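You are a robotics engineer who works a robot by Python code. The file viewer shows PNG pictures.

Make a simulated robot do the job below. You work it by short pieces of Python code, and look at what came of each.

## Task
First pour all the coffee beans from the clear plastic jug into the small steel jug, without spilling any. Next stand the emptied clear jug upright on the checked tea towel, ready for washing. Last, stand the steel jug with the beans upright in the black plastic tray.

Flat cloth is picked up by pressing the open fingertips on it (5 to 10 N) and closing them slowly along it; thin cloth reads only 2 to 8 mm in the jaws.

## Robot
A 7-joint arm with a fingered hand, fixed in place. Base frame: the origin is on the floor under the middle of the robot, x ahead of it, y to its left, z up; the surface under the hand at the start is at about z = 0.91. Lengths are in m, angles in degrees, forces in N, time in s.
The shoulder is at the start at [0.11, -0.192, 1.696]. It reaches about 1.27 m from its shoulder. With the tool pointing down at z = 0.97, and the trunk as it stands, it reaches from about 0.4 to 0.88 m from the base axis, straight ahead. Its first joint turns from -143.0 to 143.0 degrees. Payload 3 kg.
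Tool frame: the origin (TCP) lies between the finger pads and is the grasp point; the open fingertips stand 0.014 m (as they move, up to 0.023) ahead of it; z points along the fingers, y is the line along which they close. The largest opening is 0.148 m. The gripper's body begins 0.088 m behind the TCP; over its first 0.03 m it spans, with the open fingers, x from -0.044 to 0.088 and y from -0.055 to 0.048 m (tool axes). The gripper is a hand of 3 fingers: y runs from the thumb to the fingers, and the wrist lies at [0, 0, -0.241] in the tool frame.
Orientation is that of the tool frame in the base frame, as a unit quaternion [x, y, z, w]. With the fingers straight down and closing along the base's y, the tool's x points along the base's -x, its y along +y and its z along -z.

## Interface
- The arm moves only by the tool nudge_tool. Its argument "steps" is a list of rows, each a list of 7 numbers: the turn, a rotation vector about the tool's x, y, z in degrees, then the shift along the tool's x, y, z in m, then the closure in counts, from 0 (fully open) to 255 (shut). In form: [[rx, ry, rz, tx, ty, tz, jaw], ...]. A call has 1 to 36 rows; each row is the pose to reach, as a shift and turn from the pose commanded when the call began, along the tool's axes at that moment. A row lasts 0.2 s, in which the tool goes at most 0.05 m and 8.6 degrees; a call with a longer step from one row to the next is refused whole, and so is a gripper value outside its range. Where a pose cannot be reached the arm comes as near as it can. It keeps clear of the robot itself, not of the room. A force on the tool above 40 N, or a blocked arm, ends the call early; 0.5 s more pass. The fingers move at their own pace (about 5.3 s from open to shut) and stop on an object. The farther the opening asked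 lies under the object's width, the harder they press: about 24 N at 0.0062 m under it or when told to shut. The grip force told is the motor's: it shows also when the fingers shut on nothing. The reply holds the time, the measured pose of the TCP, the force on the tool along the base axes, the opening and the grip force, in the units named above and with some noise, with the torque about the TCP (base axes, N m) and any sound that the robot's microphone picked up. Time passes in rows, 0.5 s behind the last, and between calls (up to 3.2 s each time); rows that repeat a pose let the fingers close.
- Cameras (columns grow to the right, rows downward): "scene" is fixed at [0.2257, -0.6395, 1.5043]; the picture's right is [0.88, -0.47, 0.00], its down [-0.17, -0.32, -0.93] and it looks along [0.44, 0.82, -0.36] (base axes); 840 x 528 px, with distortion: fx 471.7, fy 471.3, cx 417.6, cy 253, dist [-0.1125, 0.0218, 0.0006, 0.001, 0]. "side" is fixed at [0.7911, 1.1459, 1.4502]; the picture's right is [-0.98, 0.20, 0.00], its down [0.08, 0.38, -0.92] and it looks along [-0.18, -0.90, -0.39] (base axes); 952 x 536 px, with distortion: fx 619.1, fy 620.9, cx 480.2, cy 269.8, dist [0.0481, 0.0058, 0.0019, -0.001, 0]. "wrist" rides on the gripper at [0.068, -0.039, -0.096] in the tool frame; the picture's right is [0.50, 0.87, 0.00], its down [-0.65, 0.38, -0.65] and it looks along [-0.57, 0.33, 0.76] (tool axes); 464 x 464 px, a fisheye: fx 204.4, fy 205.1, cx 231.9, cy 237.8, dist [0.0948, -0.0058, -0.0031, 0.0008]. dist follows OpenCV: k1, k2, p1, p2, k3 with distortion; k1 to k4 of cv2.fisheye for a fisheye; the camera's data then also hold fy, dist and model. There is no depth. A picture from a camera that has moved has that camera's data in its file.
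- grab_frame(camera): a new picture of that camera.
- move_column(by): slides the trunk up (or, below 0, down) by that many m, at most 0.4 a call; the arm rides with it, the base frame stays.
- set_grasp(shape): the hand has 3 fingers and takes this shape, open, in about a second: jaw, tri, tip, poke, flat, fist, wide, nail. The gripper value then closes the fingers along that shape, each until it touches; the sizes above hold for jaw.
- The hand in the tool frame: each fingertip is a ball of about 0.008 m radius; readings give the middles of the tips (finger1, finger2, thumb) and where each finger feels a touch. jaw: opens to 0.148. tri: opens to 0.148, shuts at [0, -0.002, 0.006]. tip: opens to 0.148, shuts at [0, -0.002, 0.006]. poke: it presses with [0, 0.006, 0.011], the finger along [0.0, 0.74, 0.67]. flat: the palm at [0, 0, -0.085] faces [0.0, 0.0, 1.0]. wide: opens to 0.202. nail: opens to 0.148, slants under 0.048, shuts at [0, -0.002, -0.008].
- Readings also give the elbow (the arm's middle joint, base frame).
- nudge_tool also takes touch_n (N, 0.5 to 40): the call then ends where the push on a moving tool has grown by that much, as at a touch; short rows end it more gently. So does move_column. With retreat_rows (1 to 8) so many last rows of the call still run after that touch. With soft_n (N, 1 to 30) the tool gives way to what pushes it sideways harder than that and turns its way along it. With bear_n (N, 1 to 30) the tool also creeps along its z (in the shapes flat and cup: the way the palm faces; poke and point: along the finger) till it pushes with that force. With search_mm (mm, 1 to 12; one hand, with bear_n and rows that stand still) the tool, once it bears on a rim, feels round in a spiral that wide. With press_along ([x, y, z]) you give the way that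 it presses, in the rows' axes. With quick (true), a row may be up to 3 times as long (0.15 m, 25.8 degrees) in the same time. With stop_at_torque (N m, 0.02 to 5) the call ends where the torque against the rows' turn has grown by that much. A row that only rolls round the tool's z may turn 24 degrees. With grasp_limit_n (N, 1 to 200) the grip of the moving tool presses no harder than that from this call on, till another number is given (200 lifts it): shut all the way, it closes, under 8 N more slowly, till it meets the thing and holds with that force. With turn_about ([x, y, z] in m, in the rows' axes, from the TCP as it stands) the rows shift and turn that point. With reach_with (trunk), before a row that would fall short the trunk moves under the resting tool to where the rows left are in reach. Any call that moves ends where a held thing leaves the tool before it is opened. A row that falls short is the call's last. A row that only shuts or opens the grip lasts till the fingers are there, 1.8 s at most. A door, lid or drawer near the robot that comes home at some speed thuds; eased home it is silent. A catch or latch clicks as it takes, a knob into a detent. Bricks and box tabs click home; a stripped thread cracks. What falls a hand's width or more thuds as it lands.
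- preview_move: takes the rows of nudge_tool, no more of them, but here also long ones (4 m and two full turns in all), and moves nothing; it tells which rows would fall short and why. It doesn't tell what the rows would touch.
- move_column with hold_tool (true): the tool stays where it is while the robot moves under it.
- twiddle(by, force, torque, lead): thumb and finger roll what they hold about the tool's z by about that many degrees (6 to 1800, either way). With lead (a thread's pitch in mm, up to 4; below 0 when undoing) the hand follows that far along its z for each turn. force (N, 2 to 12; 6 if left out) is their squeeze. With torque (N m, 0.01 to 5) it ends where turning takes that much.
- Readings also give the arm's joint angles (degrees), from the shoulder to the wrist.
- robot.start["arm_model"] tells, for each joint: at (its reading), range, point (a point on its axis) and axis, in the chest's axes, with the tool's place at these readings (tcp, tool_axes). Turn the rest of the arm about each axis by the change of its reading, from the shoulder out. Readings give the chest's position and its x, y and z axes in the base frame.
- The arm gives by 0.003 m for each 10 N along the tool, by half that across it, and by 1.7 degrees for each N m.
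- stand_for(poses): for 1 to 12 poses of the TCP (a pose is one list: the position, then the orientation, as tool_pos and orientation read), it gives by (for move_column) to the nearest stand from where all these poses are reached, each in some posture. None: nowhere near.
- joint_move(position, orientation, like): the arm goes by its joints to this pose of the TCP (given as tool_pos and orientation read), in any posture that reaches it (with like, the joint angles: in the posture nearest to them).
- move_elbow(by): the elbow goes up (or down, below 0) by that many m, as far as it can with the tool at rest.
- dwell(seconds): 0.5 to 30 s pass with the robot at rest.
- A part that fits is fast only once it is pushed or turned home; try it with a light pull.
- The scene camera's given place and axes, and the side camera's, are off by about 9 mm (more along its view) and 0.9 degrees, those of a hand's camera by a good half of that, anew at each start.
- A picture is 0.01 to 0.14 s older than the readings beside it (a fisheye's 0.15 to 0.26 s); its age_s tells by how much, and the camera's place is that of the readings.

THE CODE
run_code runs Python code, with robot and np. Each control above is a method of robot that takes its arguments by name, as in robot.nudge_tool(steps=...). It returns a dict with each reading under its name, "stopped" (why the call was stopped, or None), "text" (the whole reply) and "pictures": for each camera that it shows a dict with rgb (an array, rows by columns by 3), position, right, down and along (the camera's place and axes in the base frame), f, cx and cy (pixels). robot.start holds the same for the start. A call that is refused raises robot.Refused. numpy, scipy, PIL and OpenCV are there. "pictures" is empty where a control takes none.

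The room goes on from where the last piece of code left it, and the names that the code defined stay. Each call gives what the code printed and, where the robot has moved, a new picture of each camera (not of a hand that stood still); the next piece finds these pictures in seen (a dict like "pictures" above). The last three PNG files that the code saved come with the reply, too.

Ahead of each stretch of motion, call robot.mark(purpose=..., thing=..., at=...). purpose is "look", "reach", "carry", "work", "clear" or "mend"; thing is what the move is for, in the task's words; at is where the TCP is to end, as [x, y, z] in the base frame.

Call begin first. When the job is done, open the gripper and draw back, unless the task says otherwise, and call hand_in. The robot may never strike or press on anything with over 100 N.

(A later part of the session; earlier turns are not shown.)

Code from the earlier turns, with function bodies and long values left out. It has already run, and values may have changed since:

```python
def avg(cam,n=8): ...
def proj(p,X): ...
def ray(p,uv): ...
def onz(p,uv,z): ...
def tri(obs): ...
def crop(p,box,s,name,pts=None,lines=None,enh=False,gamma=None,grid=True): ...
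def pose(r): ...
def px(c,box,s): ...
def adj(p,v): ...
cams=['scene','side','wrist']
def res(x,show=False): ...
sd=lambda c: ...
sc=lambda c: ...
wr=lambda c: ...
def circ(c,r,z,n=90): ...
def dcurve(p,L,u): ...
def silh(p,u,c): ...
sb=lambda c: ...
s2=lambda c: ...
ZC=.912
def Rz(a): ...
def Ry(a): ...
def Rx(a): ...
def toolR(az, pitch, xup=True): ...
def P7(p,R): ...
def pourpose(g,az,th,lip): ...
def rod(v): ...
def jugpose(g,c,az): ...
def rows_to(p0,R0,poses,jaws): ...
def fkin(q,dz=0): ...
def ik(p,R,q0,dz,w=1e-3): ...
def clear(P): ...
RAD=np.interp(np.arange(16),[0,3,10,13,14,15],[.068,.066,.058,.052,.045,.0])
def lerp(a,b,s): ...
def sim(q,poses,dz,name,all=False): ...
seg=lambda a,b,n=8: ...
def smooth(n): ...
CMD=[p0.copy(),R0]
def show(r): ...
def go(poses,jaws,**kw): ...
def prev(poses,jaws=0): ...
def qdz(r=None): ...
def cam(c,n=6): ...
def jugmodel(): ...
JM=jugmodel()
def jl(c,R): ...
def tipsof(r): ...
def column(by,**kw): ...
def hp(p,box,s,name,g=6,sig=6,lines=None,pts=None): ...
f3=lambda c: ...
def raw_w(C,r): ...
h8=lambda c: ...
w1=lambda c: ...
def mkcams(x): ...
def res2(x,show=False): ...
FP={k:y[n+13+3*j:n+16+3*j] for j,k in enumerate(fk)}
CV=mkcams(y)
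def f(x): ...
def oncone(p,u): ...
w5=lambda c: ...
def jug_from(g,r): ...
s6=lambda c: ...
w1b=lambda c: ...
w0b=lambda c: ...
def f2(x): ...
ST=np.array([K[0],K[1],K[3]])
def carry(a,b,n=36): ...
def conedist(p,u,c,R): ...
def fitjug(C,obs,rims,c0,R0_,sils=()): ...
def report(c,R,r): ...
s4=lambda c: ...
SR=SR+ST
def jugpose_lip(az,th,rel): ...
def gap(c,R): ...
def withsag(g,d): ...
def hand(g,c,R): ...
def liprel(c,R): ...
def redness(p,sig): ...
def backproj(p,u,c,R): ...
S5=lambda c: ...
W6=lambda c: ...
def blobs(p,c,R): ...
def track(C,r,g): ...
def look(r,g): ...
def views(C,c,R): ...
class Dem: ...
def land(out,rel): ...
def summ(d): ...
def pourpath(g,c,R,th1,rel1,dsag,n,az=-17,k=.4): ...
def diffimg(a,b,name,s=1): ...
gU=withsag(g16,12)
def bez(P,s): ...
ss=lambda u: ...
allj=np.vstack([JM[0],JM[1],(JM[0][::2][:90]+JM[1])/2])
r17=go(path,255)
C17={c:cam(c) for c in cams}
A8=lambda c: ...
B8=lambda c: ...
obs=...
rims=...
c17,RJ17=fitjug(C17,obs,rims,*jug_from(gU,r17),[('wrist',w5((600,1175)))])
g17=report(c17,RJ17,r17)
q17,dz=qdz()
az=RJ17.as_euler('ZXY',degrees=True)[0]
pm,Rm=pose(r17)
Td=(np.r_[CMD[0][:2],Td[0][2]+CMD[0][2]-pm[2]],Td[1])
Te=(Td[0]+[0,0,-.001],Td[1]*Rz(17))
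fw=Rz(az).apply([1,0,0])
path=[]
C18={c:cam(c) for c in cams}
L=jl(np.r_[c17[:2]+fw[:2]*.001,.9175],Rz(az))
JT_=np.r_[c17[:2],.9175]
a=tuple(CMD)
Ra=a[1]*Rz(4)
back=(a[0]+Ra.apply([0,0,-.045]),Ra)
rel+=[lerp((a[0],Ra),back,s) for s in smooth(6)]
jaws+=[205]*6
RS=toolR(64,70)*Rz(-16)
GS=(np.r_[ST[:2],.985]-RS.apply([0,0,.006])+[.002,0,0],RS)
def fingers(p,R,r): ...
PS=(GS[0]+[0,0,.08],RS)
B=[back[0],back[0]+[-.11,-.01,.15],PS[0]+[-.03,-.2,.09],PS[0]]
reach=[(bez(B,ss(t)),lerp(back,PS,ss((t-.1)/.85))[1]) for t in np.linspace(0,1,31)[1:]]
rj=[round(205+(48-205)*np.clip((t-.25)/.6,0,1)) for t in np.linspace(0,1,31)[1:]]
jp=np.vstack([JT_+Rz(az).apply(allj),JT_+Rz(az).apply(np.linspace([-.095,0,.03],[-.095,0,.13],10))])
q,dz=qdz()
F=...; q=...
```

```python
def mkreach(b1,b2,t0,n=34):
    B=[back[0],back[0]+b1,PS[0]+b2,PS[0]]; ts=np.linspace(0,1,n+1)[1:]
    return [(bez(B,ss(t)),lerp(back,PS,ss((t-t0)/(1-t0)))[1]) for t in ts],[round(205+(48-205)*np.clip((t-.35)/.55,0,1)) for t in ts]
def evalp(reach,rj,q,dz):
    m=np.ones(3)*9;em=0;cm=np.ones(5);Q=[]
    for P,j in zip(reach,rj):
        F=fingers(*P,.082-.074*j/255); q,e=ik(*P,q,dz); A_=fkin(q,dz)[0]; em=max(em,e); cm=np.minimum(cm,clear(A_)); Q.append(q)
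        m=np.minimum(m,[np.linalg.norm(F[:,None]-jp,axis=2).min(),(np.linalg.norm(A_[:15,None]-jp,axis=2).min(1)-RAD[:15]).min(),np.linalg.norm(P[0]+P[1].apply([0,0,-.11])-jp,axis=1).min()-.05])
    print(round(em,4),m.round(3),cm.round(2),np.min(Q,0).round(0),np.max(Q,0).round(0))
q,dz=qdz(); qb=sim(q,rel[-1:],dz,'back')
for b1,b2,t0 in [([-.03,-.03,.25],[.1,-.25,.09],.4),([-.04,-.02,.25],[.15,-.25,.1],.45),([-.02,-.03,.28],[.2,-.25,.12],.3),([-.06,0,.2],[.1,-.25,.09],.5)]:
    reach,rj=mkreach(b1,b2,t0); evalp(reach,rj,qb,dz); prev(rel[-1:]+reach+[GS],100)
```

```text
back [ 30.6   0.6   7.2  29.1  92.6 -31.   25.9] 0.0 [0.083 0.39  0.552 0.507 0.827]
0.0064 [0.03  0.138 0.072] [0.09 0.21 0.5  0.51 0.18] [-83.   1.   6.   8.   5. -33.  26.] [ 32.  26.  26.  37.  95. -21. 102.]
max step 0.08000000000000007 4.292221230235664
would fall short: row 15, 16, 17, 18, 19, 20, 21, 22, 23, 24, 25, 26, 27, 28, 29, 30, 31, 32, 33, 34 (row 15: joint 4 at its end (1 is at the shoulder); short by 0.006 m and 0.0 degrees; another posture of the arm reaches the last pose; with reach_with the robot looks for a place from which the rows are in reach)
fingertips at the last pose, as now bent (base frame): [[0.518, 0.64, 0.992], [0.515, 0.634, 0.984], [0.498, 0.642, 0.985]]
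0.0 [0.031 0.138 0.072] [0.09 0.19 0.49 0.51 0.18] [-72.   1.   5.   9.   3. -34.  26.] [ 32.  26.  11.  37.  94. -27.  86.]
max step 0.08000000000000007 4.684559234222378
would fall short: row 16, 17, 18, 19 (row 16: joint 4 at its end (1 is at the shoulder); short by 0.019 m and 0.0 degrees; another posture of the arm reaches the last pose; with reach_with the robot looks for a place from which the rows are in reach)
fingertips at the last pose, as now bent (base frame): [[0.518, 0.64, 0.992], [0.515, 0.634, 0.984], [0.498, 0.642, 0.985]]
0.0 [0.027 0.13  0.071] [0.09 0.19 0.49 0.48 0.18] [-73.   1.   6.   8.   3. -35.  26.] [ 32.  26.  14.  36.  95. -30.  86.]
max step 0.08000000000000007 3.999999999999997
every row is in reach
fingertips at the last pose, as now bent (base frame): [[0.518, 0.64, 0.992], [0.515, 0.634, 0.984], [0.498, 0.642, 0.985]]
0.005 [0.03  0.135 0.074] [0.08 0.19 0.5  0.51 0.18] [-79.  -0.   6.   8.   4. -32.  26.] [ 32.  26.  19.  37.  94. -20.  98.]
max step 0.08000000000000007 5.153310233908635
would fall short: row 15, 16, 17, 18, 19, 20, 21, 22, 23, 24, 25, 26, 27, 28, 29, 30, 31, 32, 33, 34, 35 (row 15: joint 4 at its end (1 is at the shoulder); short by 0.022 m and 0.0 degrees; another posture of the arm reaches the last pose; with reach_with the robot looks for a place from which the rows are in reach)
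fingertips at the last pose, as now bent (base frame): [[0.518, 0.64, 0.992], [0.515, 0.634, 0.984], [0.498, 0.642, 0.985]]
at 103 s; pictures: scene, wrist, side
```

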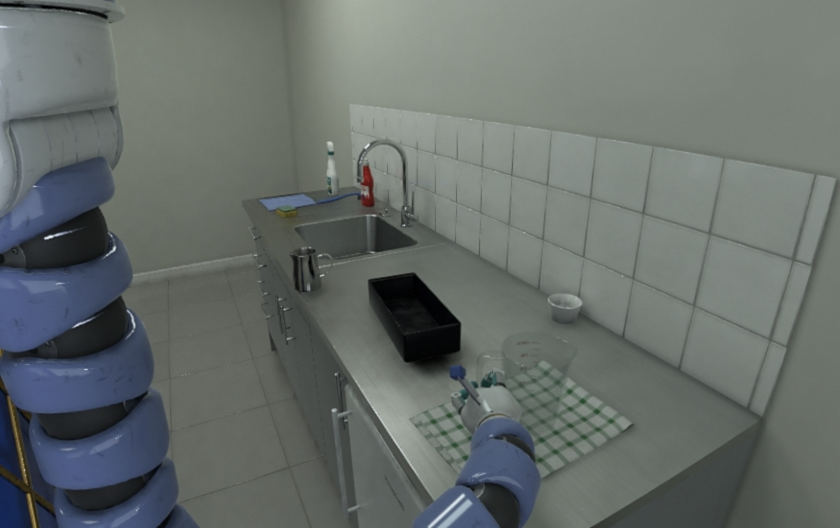

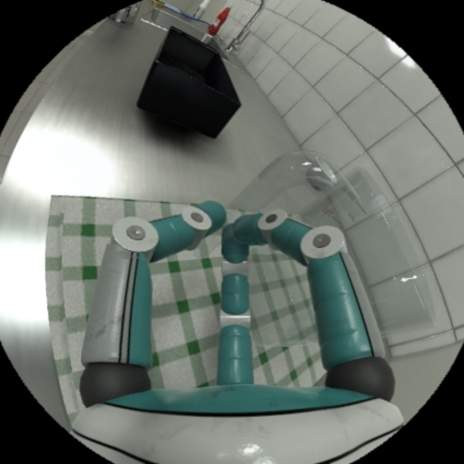

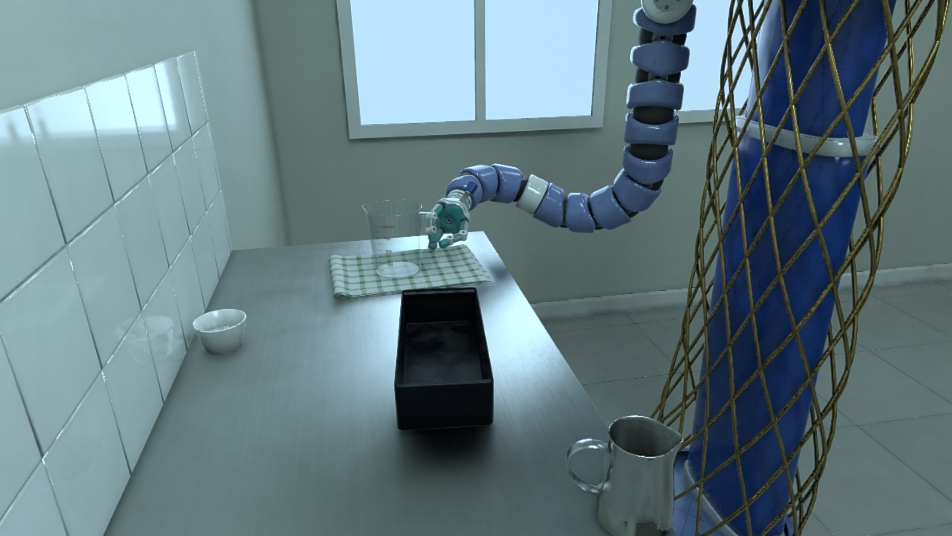

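```python
a=tuple(CMD)
back=(a[0]+Ra.apply([0,-.002,-.055]),Ra)
rel=rel[:4]+[lerp((a[0],Ra),back,s) for s in smooth(6)]
robot.mark(purpose='clear',thing='emptied clear jug',at=[float(v) for v in back[0]])
r19=go(rel,jaws)
C19={c:cam(c) for c in cams}
hp(C19['scene'],(440,300,610,460),6,'c.png',g=2.5,lines=L)
qb,dz=qdz()
for b1,b2,t0 in [([-.03,-.03,.30],[.22,-.25,.11],.3),([-.02,-.03,.28],[.24,-.25,.11],.3)]:
    reach,rj=mkreach(b1,b2,t0,36); evalp(reach,rj,qb,dz); prev(reach,100); prev(reach[1:]+[GS],100)
```

```text
time_s: 105.9
tool_pos: [0.6079, -0.1376, 1.0006]
orientation: [0.664, 0.416, 0.534, -0.316]
ft_force: [0.1, -1.1, 0.3]
torque: [0.04, 0.02, 0.0]
gripper_width: 0.0288
grasp_force: 0.0
shape: jaw
fingertips: [[0.019, 0.0111, 0.0057], [-0.0187, 0.011, 0.0062], [-0.0004, -0.0224, 0.0066]]
joint angles: [32.8, 0.3, 6.7, 29.5, 92.8, -31.7, 26.3]
elbow: [0.2431, -0.3439, 0.9581]
joints allow a turn about the tool's z of: [140.0, -190.0]
trunk travel left (down, up): [-0.664, 0.226]
chest position: [0.0007, -0.0024, 1.4611]
chest axes: [[1.0, 0.0, -0.0008], [0.0, 1.0, 0.0016], [0.0008, -0.0016, 1.0]]
err mm [-3.9 -0.1 -0.1] deg [ 0.16 -0.07 -0.18]
0.0 [0.035 0.129 0.081] [0.09 0.19 0.49 0.47 0.18] [-72.   1.   5.   8.   3. -35.  26.] [ 34.  26.  13.  36.  95. -30.  85.]
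max step 0.04362070706699683 3.4784076855952852
every row is in reach
fingertips at the last pose, as now bent (base frame): [[0.526, 0.655, 1.073], [0.52, 0.62, 1.06], [0.491, 0.644, 1.063]]
max step 0.08000000000000007 3.4784076855952852
every row is in reach
fingertips at the last pose, as now bent (base frame): [[0.526, 0.656, 0.993], [0.52, 0.62, 0.98], [0.491, 0.644, 0.983]]
0.0 [0.033 0.125 0.08 ] [0.09 0.19 0.47 0.46 0.18] [-72.   1.   5.   9.   3. -35.  26.] [ 34.  26.  13.  36.  95. -30.  83.]
max step 0.04352064763636312 3.4784076855952852
every row is in reach
fingertips at the last pose, as now bent (base frame): [[0.526, 0.655, 1.073], [0.52, 0.62, 1.06], [0.491, 0.644, 1.063]]
max step 0.08000000000000007 3.4784076855952852
every row is in reach
fingertips at the last pose, as now bent (base frame): [[0.526, 0.656, 0.993], [0.52, 0.62, 0.98], [0.491, 0.644, 0.983]]
at 106 s; pictures: scene, wrist, side, c.png
```

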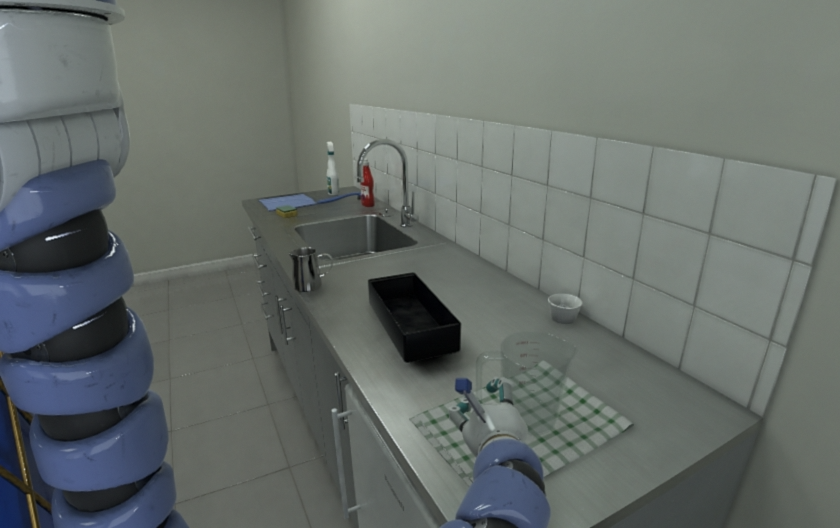

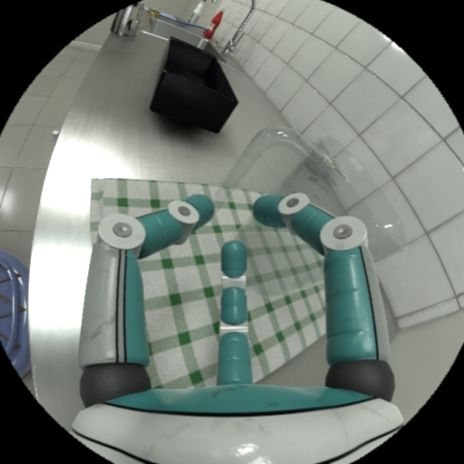

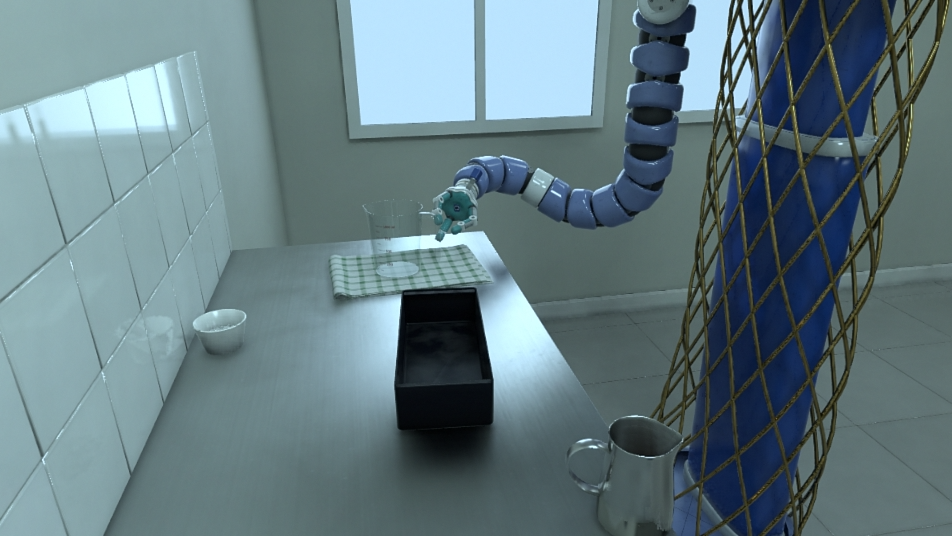

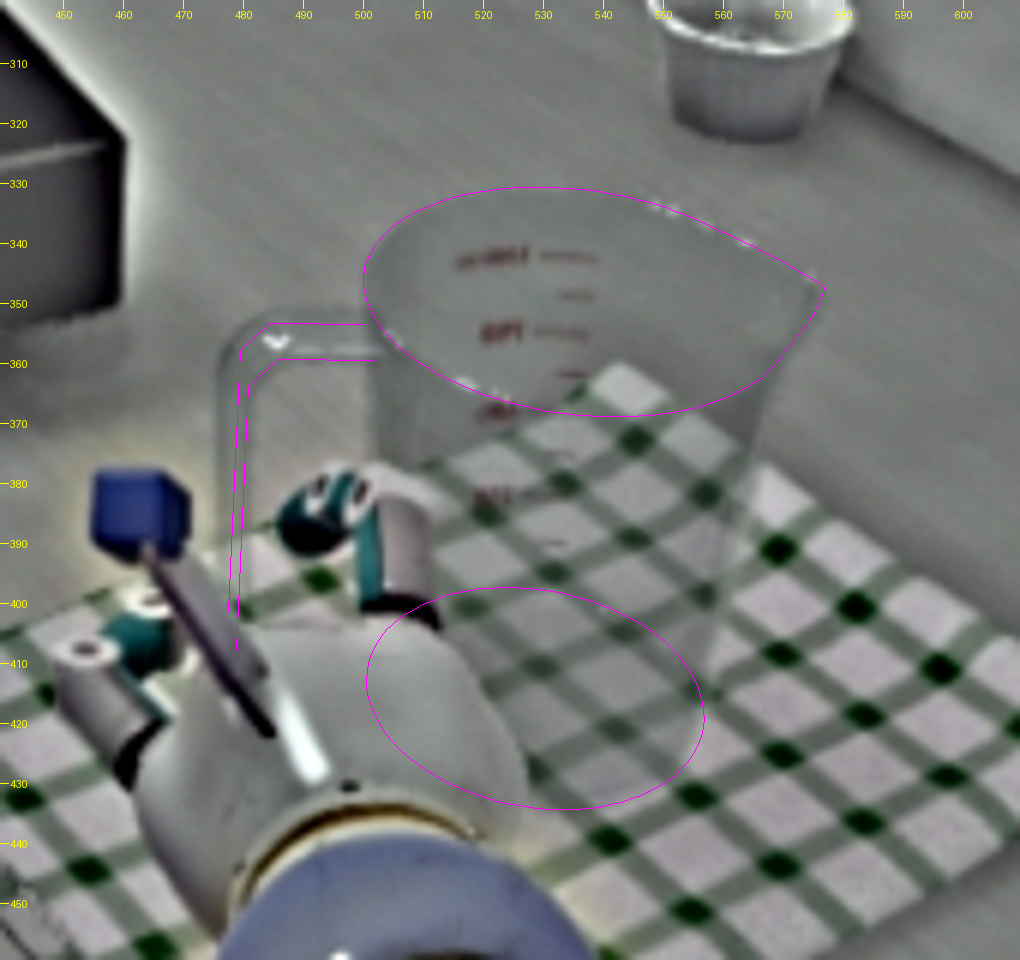

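```python
reach,rj=mkreach([-.03,-.03,.30],[.22,-.25,.11],.3,36)
robot.mark(purpose='reach',thing='small steel jug',at=[float(v) for v in GS[0]])
r20=go(reach,rj)
C20={c:cam(c) for c in cams}
crop(C20['wrist'],(60,90,410,400),4,'a.png',lines=[SR],pts=tipsof(r20),gamma=.7)
crop(C20['side'],(520,280,780,536),4,'b.png',lines=[SR],pts=tipsof(r20))
```

```text
time_s: 114.2
tool_pos: [0.5126, 0.6378, 1.0707]
orientation: [0.755, 0.633, 0.158, -0.071]
ft_force: [0.7, -0.3, 0.7]
torque: [0.03, 0.01, -0.02]
gripper_width: 0.1184
grasp_force: 0.0
shape: jaw
fingertips: [[0.0585, 0.0343, 0.0062], [-0.0577, 0.033, 0.0062], [0.0, -0.0684, 0.0063]]
joint angles: [-83.7, 27.3, 13.7, 5.7, 6.3, -28.5, 67.8]
elbow: [0.3313, 0.3231, 1.3281]
joints allow a turn about the tool's z of: [100.0, -250.0]
trunk travel left (down, up): [-0.664, 0.226]
chest position: [0.0018, 0.0012, 1.4617]
chest axes: [[1.0, 0.0, -0.001], [0.0, 1.0, -0.0009], [0.001, 0.0009, 1.0]]
err mm [-0.8 -0.4  0.1] deg [-0.02  0.09 -0.03]
at 114 s; pictures: scene, wrist, side, a.png, b.png
```

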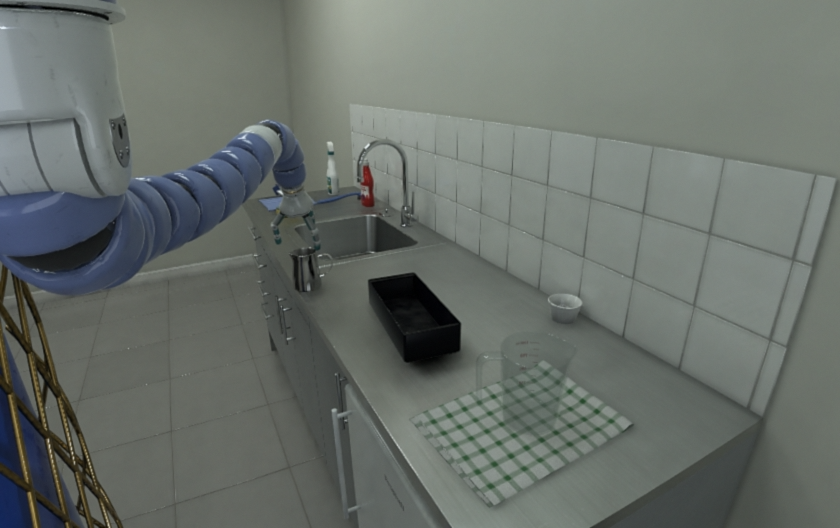

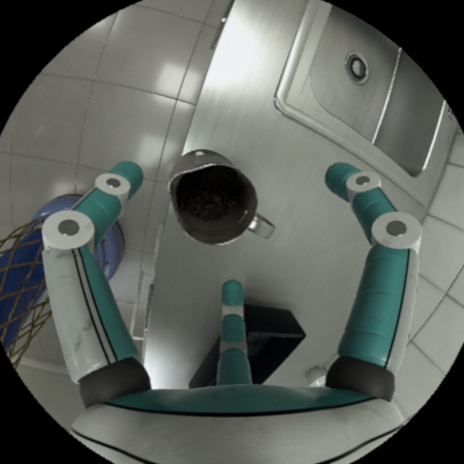

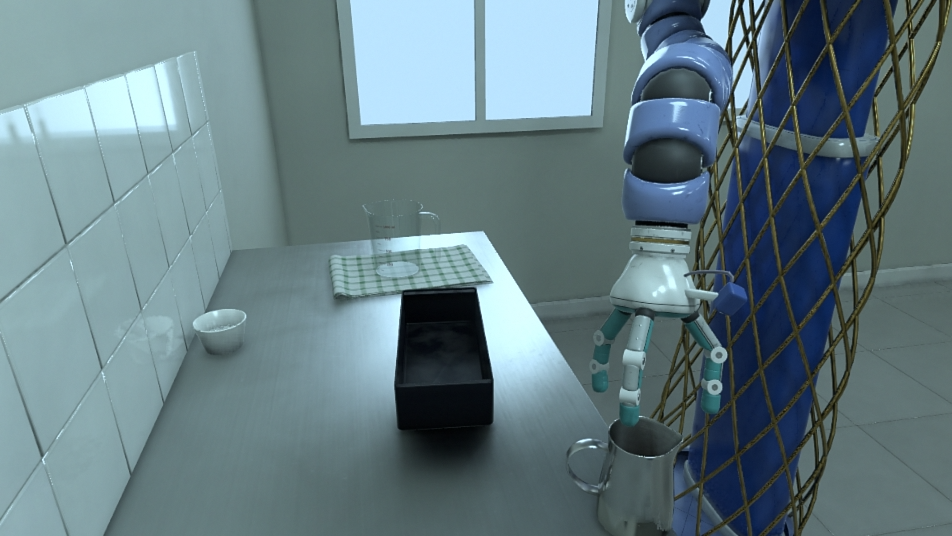

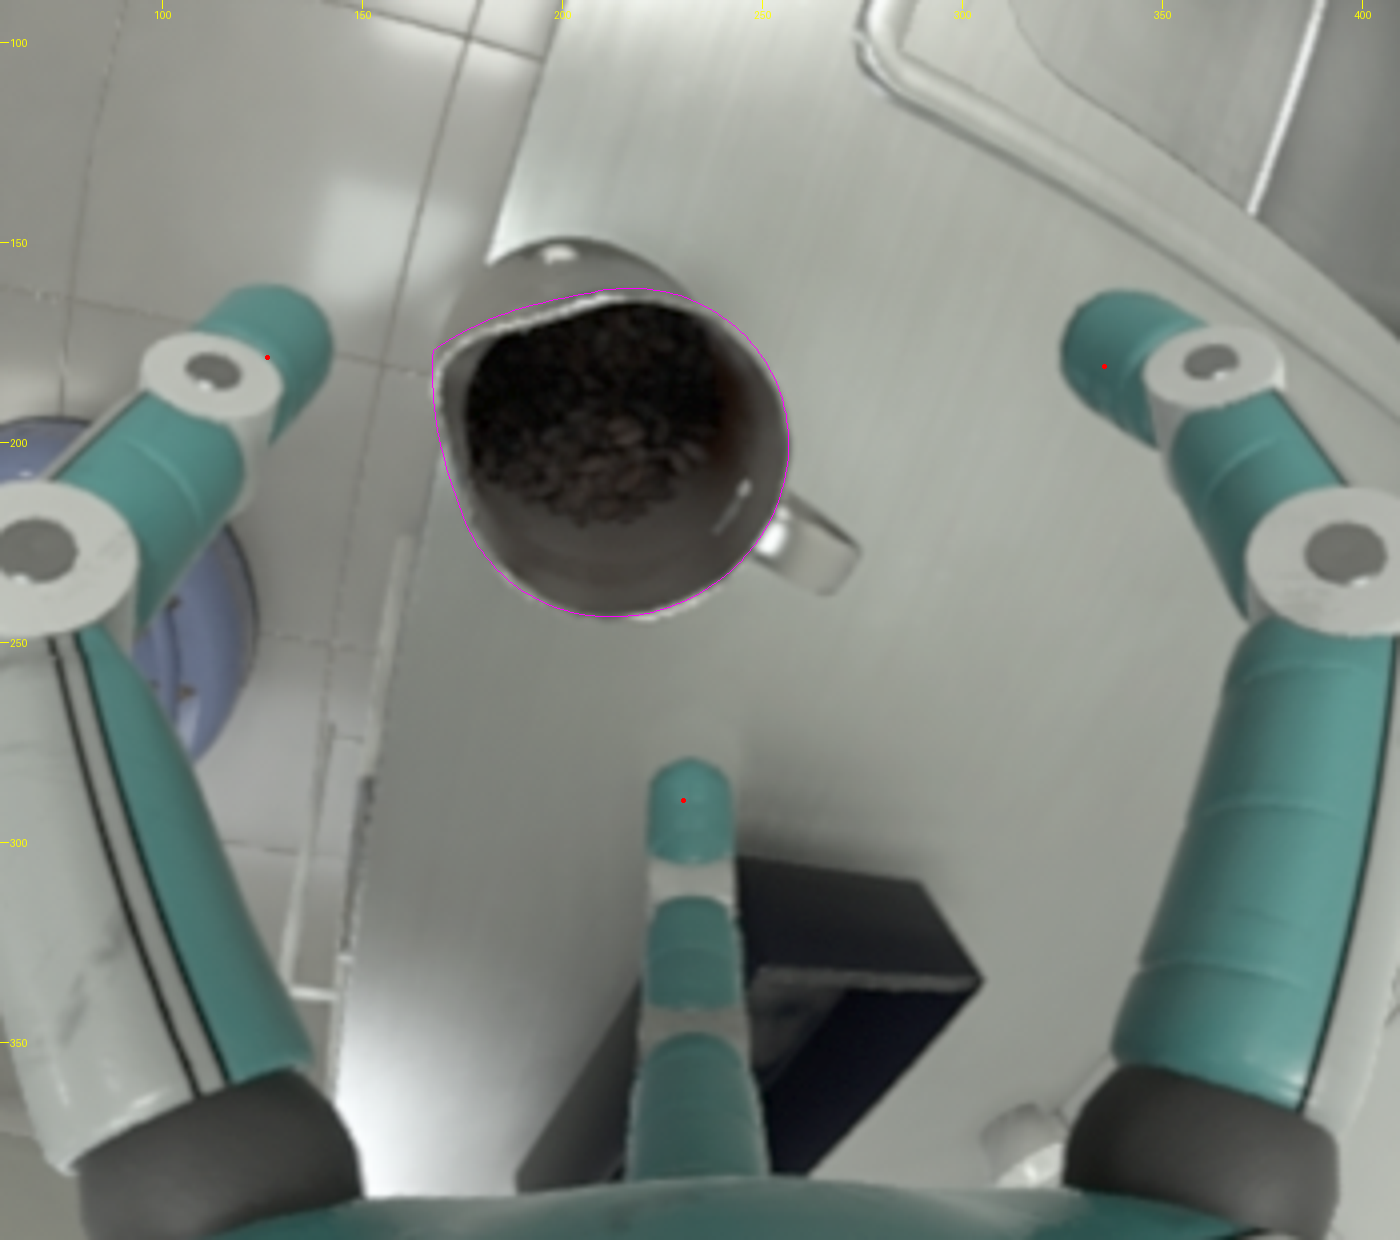

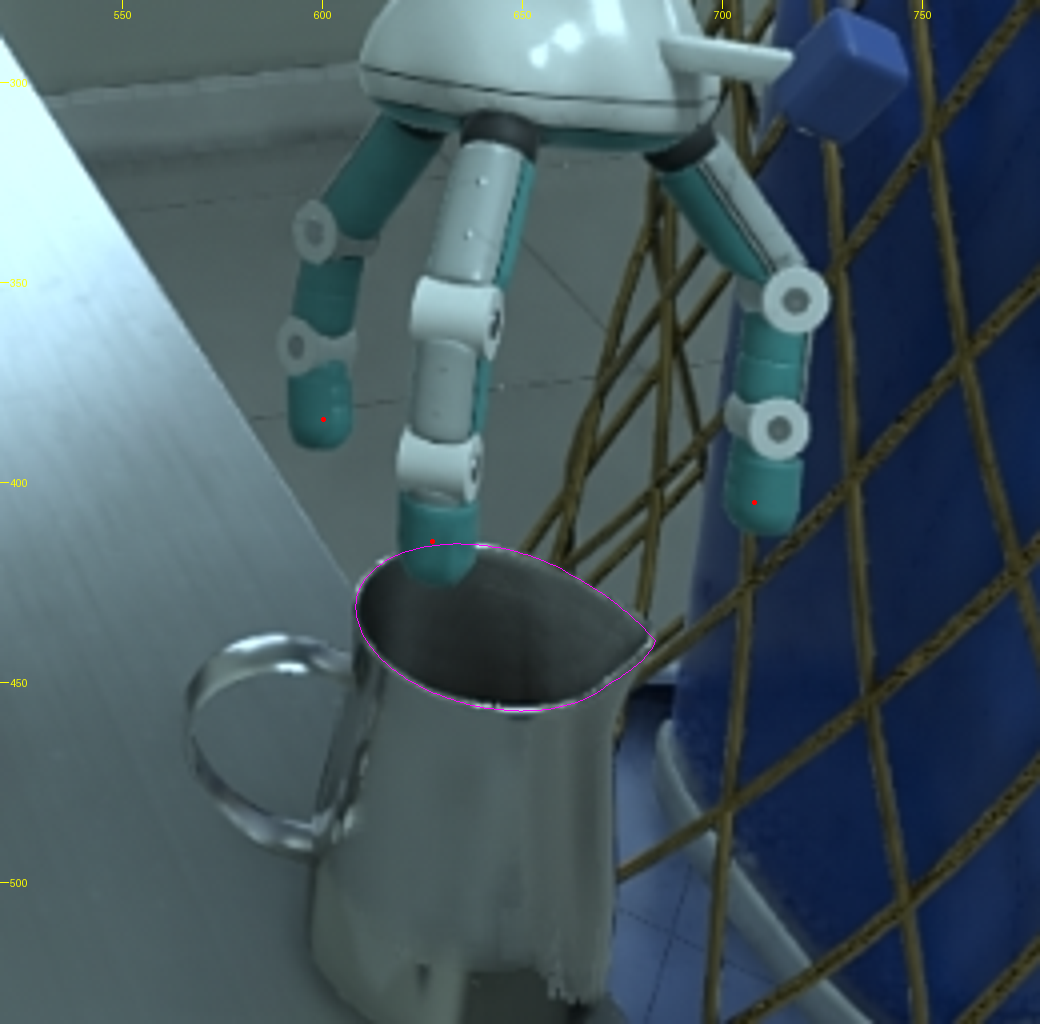

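```python
for pitch in (72,73,74):
    R_=toolR(64,pitch)*Rz(-16); G_=(np.r_[ST[:2],.986]-R_.apply([0,0,.006])+[.0012,-.0003,0],R_)
    pp=[lerp(tuple(CMD),G_,s) for s in smooth(8)]; sim(qdz()[0],pp,qdz()[1],str(pitch)); prev(pp,48)
TRC=np.mean([FP['tray'+k] for k in 'ABCD'],0)[:2]; e=FP['trayA']+FP['trayB']-FP['trayC']-FP['trayD']; TRAZ=np.degrees(np.arctan2(e[1],e[0]))-90; print(TRC,TRAZ)
print(*tri([(CV['side'],px((582,625),(310,220),6)),(CV['wrist'],px((555,368),(0,30),5))]))
print('handle',onz(C20['wrist'],px((843,573),(60,90),4),.985)-ST)
```

```text
72 [-72.6  27.4   5.8   2.6   2.5 -24.9  71. ] 0.0 [0.207 0.229 0.646 0.557 0.098]
max step 0.014491997062160578 0.36718749999999944
every row is in reach
fingertips at the last pose, as now bent (base frame): [[0.554, 0.689, 1.007], [0.535, 0.579, 0.972], [0.445, 0.652, 0.981]]
73 [-66.3  28.5   1.5   0.8   0.4 -23.9  73.3] 0.0 [0.208 0.23  0.647 0.555 0.099]
max step 0.014486129506194588 0.5507812500000027
every row is in reach
fingertips at the last pose, as now bent (base frame): [[0.554, 0.689, 1.006], [0.535, 0.579, 0.973], [0.445, 0.652, 0.981]]
74 [-64.1  29.    0.    0.1  -0.  -23.7  74.1] 0.0032 [0.208 0.23  0.647 0.555 0.1  ]
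max step 0.014480605696907236 0.7343750000000009
every row is in reach
fingertips at the last pose, as now bent (base frame): [[0.554, 0.69, 1.005], [0.534, 0.578, 0.973], [0.445, 0.652, 0.981]]
[0.6808 0.2869] -7.272013671877289
[0.723  0.1326 0.9163] [array([0.4, 0.2]), array([-0.2,  0.3])]
handle [ 0.0797 -0.0242 -0.0351]
at 114 s; pictures: scene, wrist, side
```

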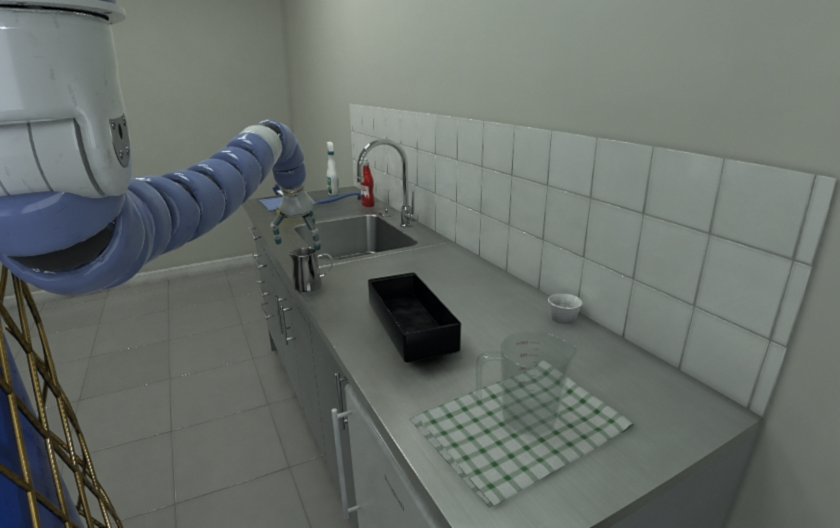

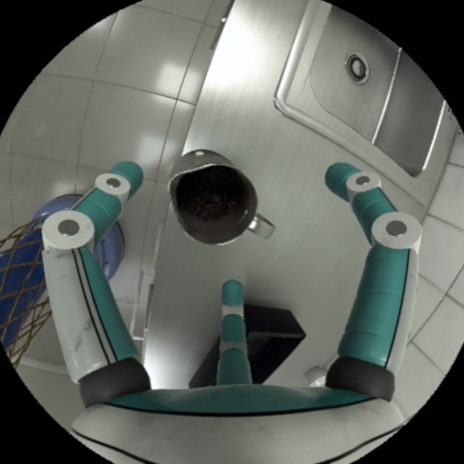

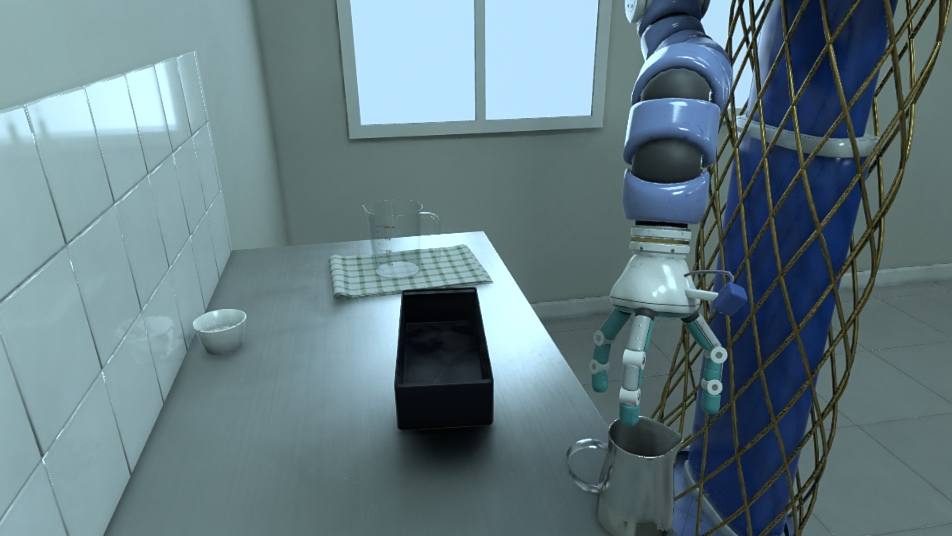

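```python
RS=toolR(64,72)*Rz(-16); GS=(np.r_[ST[:2],.986]-RS.apply([0,0,.006])+[.0012,-.0005,0],RS)
pp=[lerp(tuple(CMD),GS,s) for s in smooth(9)]
robot.mark(purpose='reach',thing='small steel jug',at=[float(v) for v in GS[0]])
r21=go(pp+[GS]*4,[48]*7+[55,65,80,255,255,255],grasp_limit_n=15)
C21={c:cam(c) for c in cams}
crop(C21['wrist'],(60,110,410,420),4,'a.png',lines=[SR],pts=tipsof(r21),gamma=.7)
crop(C21['side'],(520,320,780,536),5,'b.png',lines=[SR],pts=tipsof(r21))
```

```text
time_s: 118.8
tool_pos: [0.5105, 0.6375, 0.9925]
orientation: [0.756, 0.636, 0.142, -0.066]
ft_force: [0.0, 0.6, -0.5]
mean force: [0.2, -0.21, -0.09]
torque: [-0.06, -0.03, -0.02]
gripper_width: 0.0756
grasp_force: 15.0
shape: jaw
fingertips: [[0.0388, 0.0226, 0.0052], [-0.0391, 0.0225, 0.0055], [-0.0003, -0.0474, 0.0066]]
touch: [[0.0337, 0.0189, 0.005], [-0.0346, 0.0193, 0.0074], [-0.0001, -0.0415, 0.0065]]
joint angles: [-78.5, 28.4, 9.8, 0.8, 3.4, -23.6, 68.6]
elbow: [0.3385, 0.3352, 1.3147]
joints allow a turn about the tool's z of: [100.0, -250.0]
trunk travel left (down, up): [-0.664, 0.226]
chest position: [0.0018, 0.0014, 1.4618]
chest axes: [[1.0, 0.0, -0.001], [0.0, 1.0, -0.001], [0.001, 0.001, 1.0]]
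err mm [-2.2 -0.4  0.8] deg [0.13 0.23 0.19]
at 119 s; pictures: scene, wrist, side, a.png, b.png
```

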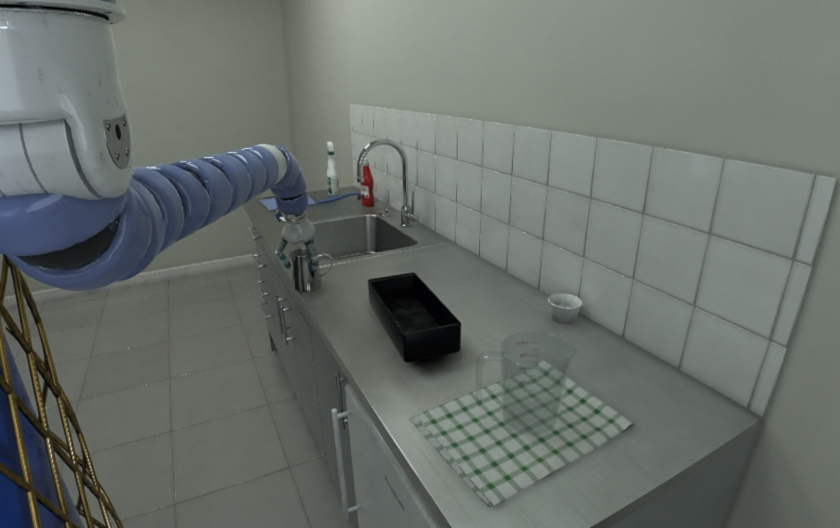

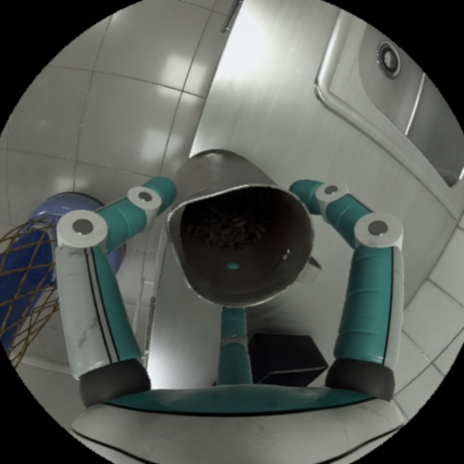

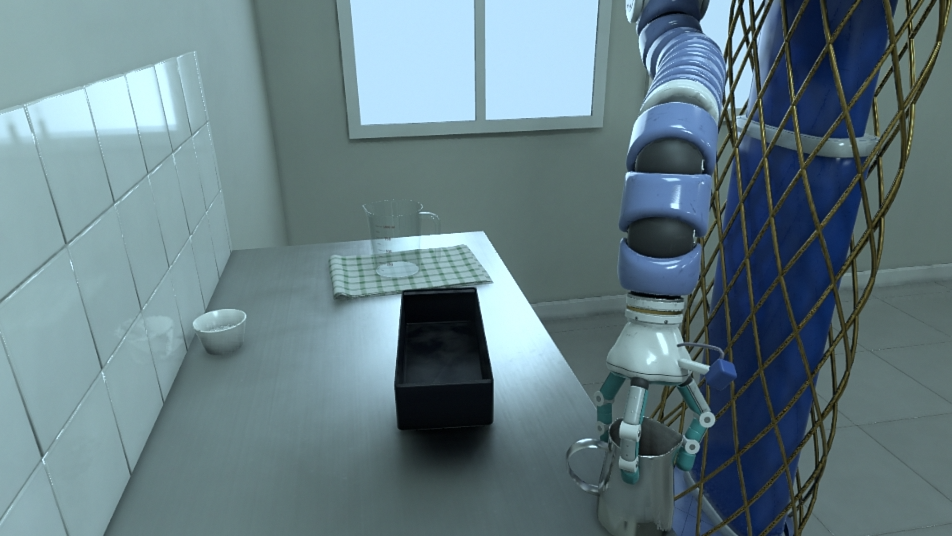

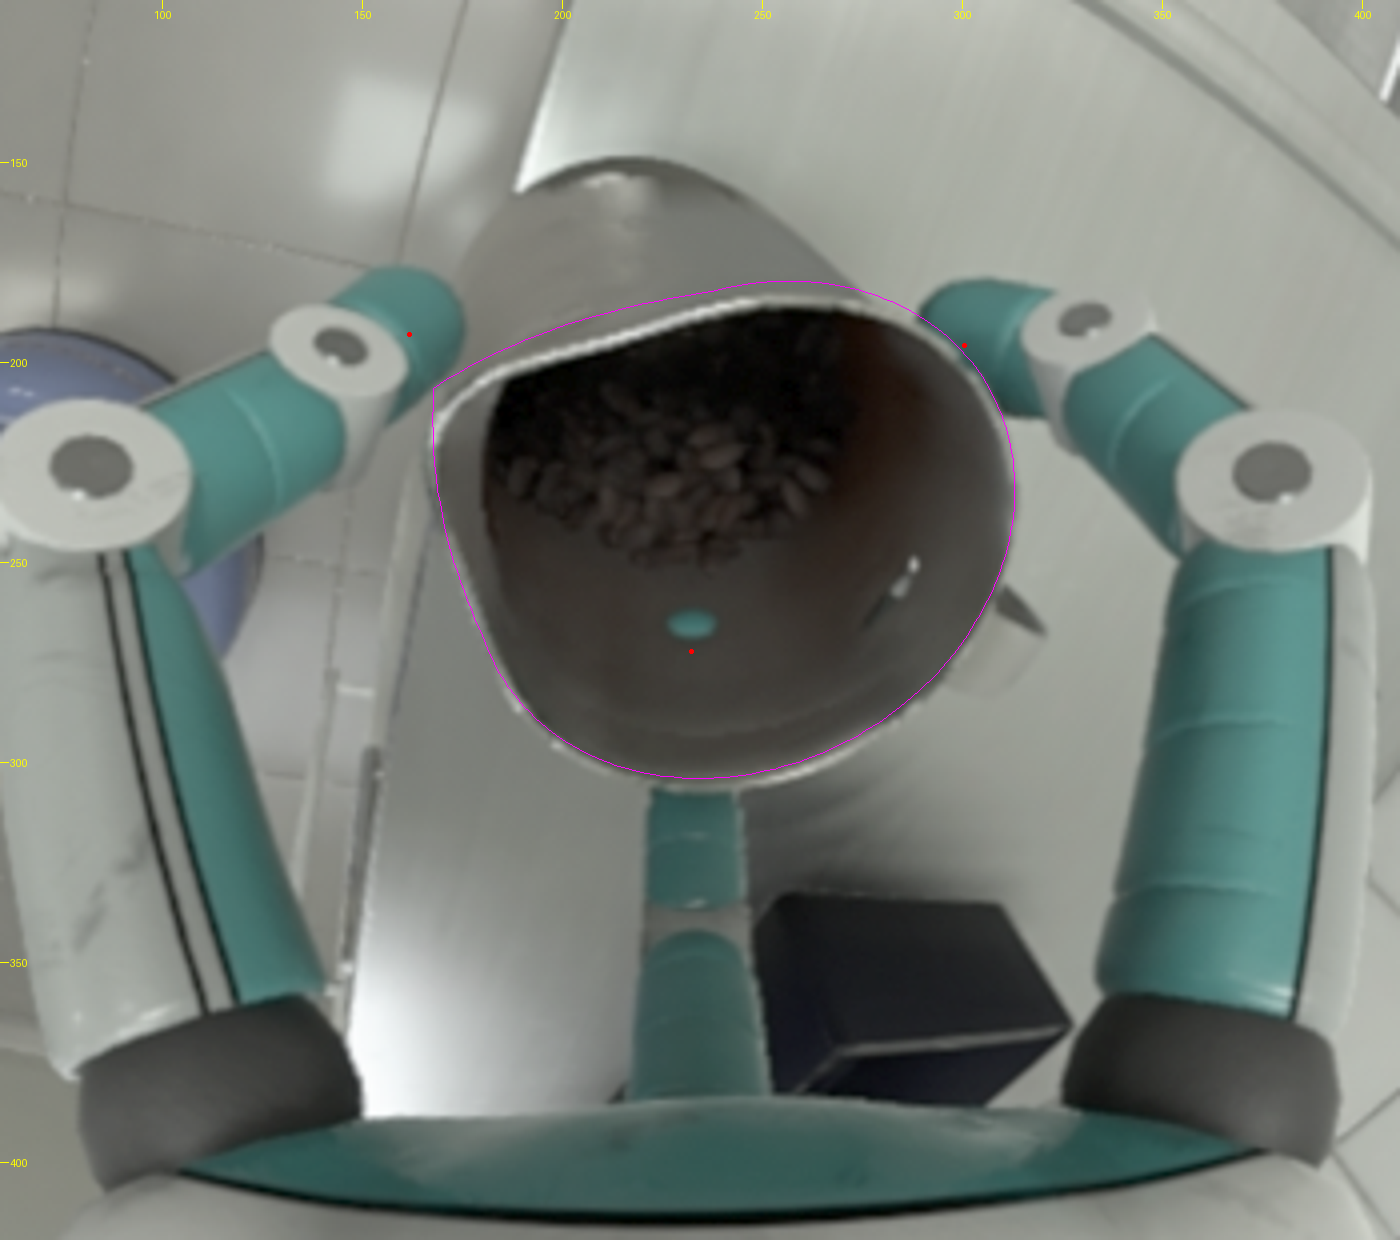

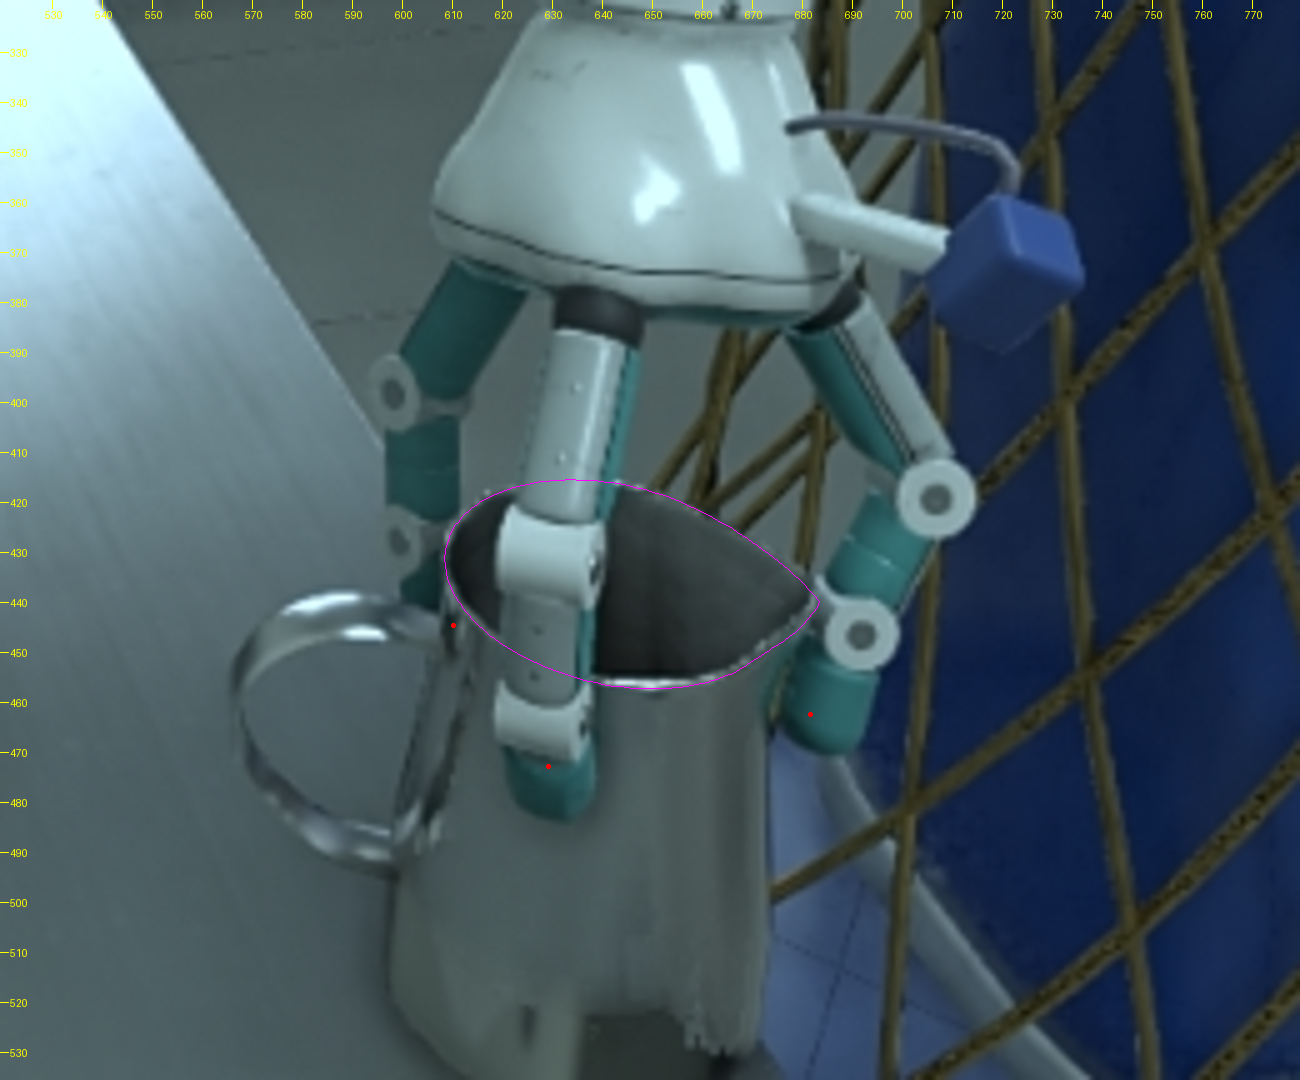

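```python
p21,R21=pose(r21); SB=np.r_[ST[:2]+[0,-.0007],ZC]
gS=(p21-SB,R21)
SAZ=(TRAZ-90)-(-17.5); SP=np.r_[TRC+Rz(TRAZ).apply([0,.02,0])[:2],.916]
TS=hand(gS,SP,Rz(SAZ)); TS=(TS[0]+[.0015,0,0],TS[1]); print(SAZ,TS[0])
robot.mark(purpose='carry',thing='steel jug with the beans into the black plastic tray',at=[float(v) for v in TS[0]])
a=tuple(CMD); b=(a[0]+[.008,-.005,.03],a[1])
r22=go([(bez([a[0],a[0]+[0,0,.012],b[0]-[.004,-.003,.01],b[0]],s),a[1]) for s in smooth(5)]+[b],255)
C22={c:cam(c) for c in cams}
SM=[SR-[ST[0],ST[1],ZC],circ([0,0],.04,0),Rz(-17.5).apply([[.036,0,.092],[.06,0,.097],[.08,0,.075],[.075,0,.05],[.04,0,.035]])]
def sl(c,R): return [c+R.apply(L) for L in SM]
crop(C22['wrist'],(60,110,410,420),3,'a.png',lines=sl(*jug_from(gS,r22)),gamma=.7)
crop(C22['side'],(520,300,780,536),4,'b.png',lines=sl(*jug_from(gS,r22)))
TU=(TS[0]+[0,0,.095],TS[1])
B=[b[0],b[0]+[.03,-.02,.09],TU[0]+[-.02,.05,.06],TU[0]]
cp=[(bez(B,ss(t)),lerp(b,TU,ss(t))[1]) for t in np.linspace(0,1,25)[1:]]
sim(qdz()[0],cp[1::2]+[TS],qdz()[1],'carry'); prev(cp+[TS],255)
```

```text
-79.77201367187729 [0.6827 0.3082 0.9965]
time_s: 120.2
tool_pos: [0.5186, 0.6337, 1.0222]
orientation: [0.756, 0.636, 0.142, -0.066]
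ft_force: [0.2, -0.3, -1.9]
torque: [0.02, 0.0, 0.0]
gripper_width: 0.0757
grasp_force: 15.2
shape: jaw
fingertips: [[0.0388, 0.0226, 0.0052], [-0.0391, 0.0225, 0.0055], [-0.0003, -0.0474, 0.0066]]
touch: [[0.0343, 0.0195, 0.0047], [-0.0353, 0.02, 0.007], [0.0006, -0.0427, 0.0066]]
joint angles: [-80.7, 28.5, 11.8, 2.0, 4.2, -25.3, 67.1]
elbow: [0.3396, 0.3313, 1.3324]
joints allow a turn about the tool's z of: [100.0, -250.0]
trunk travel left (down, up): [-0.664, 0.226]
chest position: [0.002, 0.0016, 1.4617]
chest axes: [[1.0, 0.0, -0.0012], [0.0, 1.0, -0.0011], [0.0012, 0.0011, 1.0]]
err mm [-2.1  0.8  0.5] deg [0.13 0.23 0.19]
carry [-93.9  17.1  34.5  11.5  23.1 -35.  132.7] 0.0 [0.211 0.141 0.405 0.416 0.134]
max step 0.09500000000000008 4.962529593776106
every row is in reach
fingertips at the last pose, as now bent (base frame): [[0.718, 0.286, 1.004], [0.645, 0.284, 0.981], [0.683, 0.354, 0.987]]
at 120 s; pictures: scene, wrist, side, a.png, b.png
```

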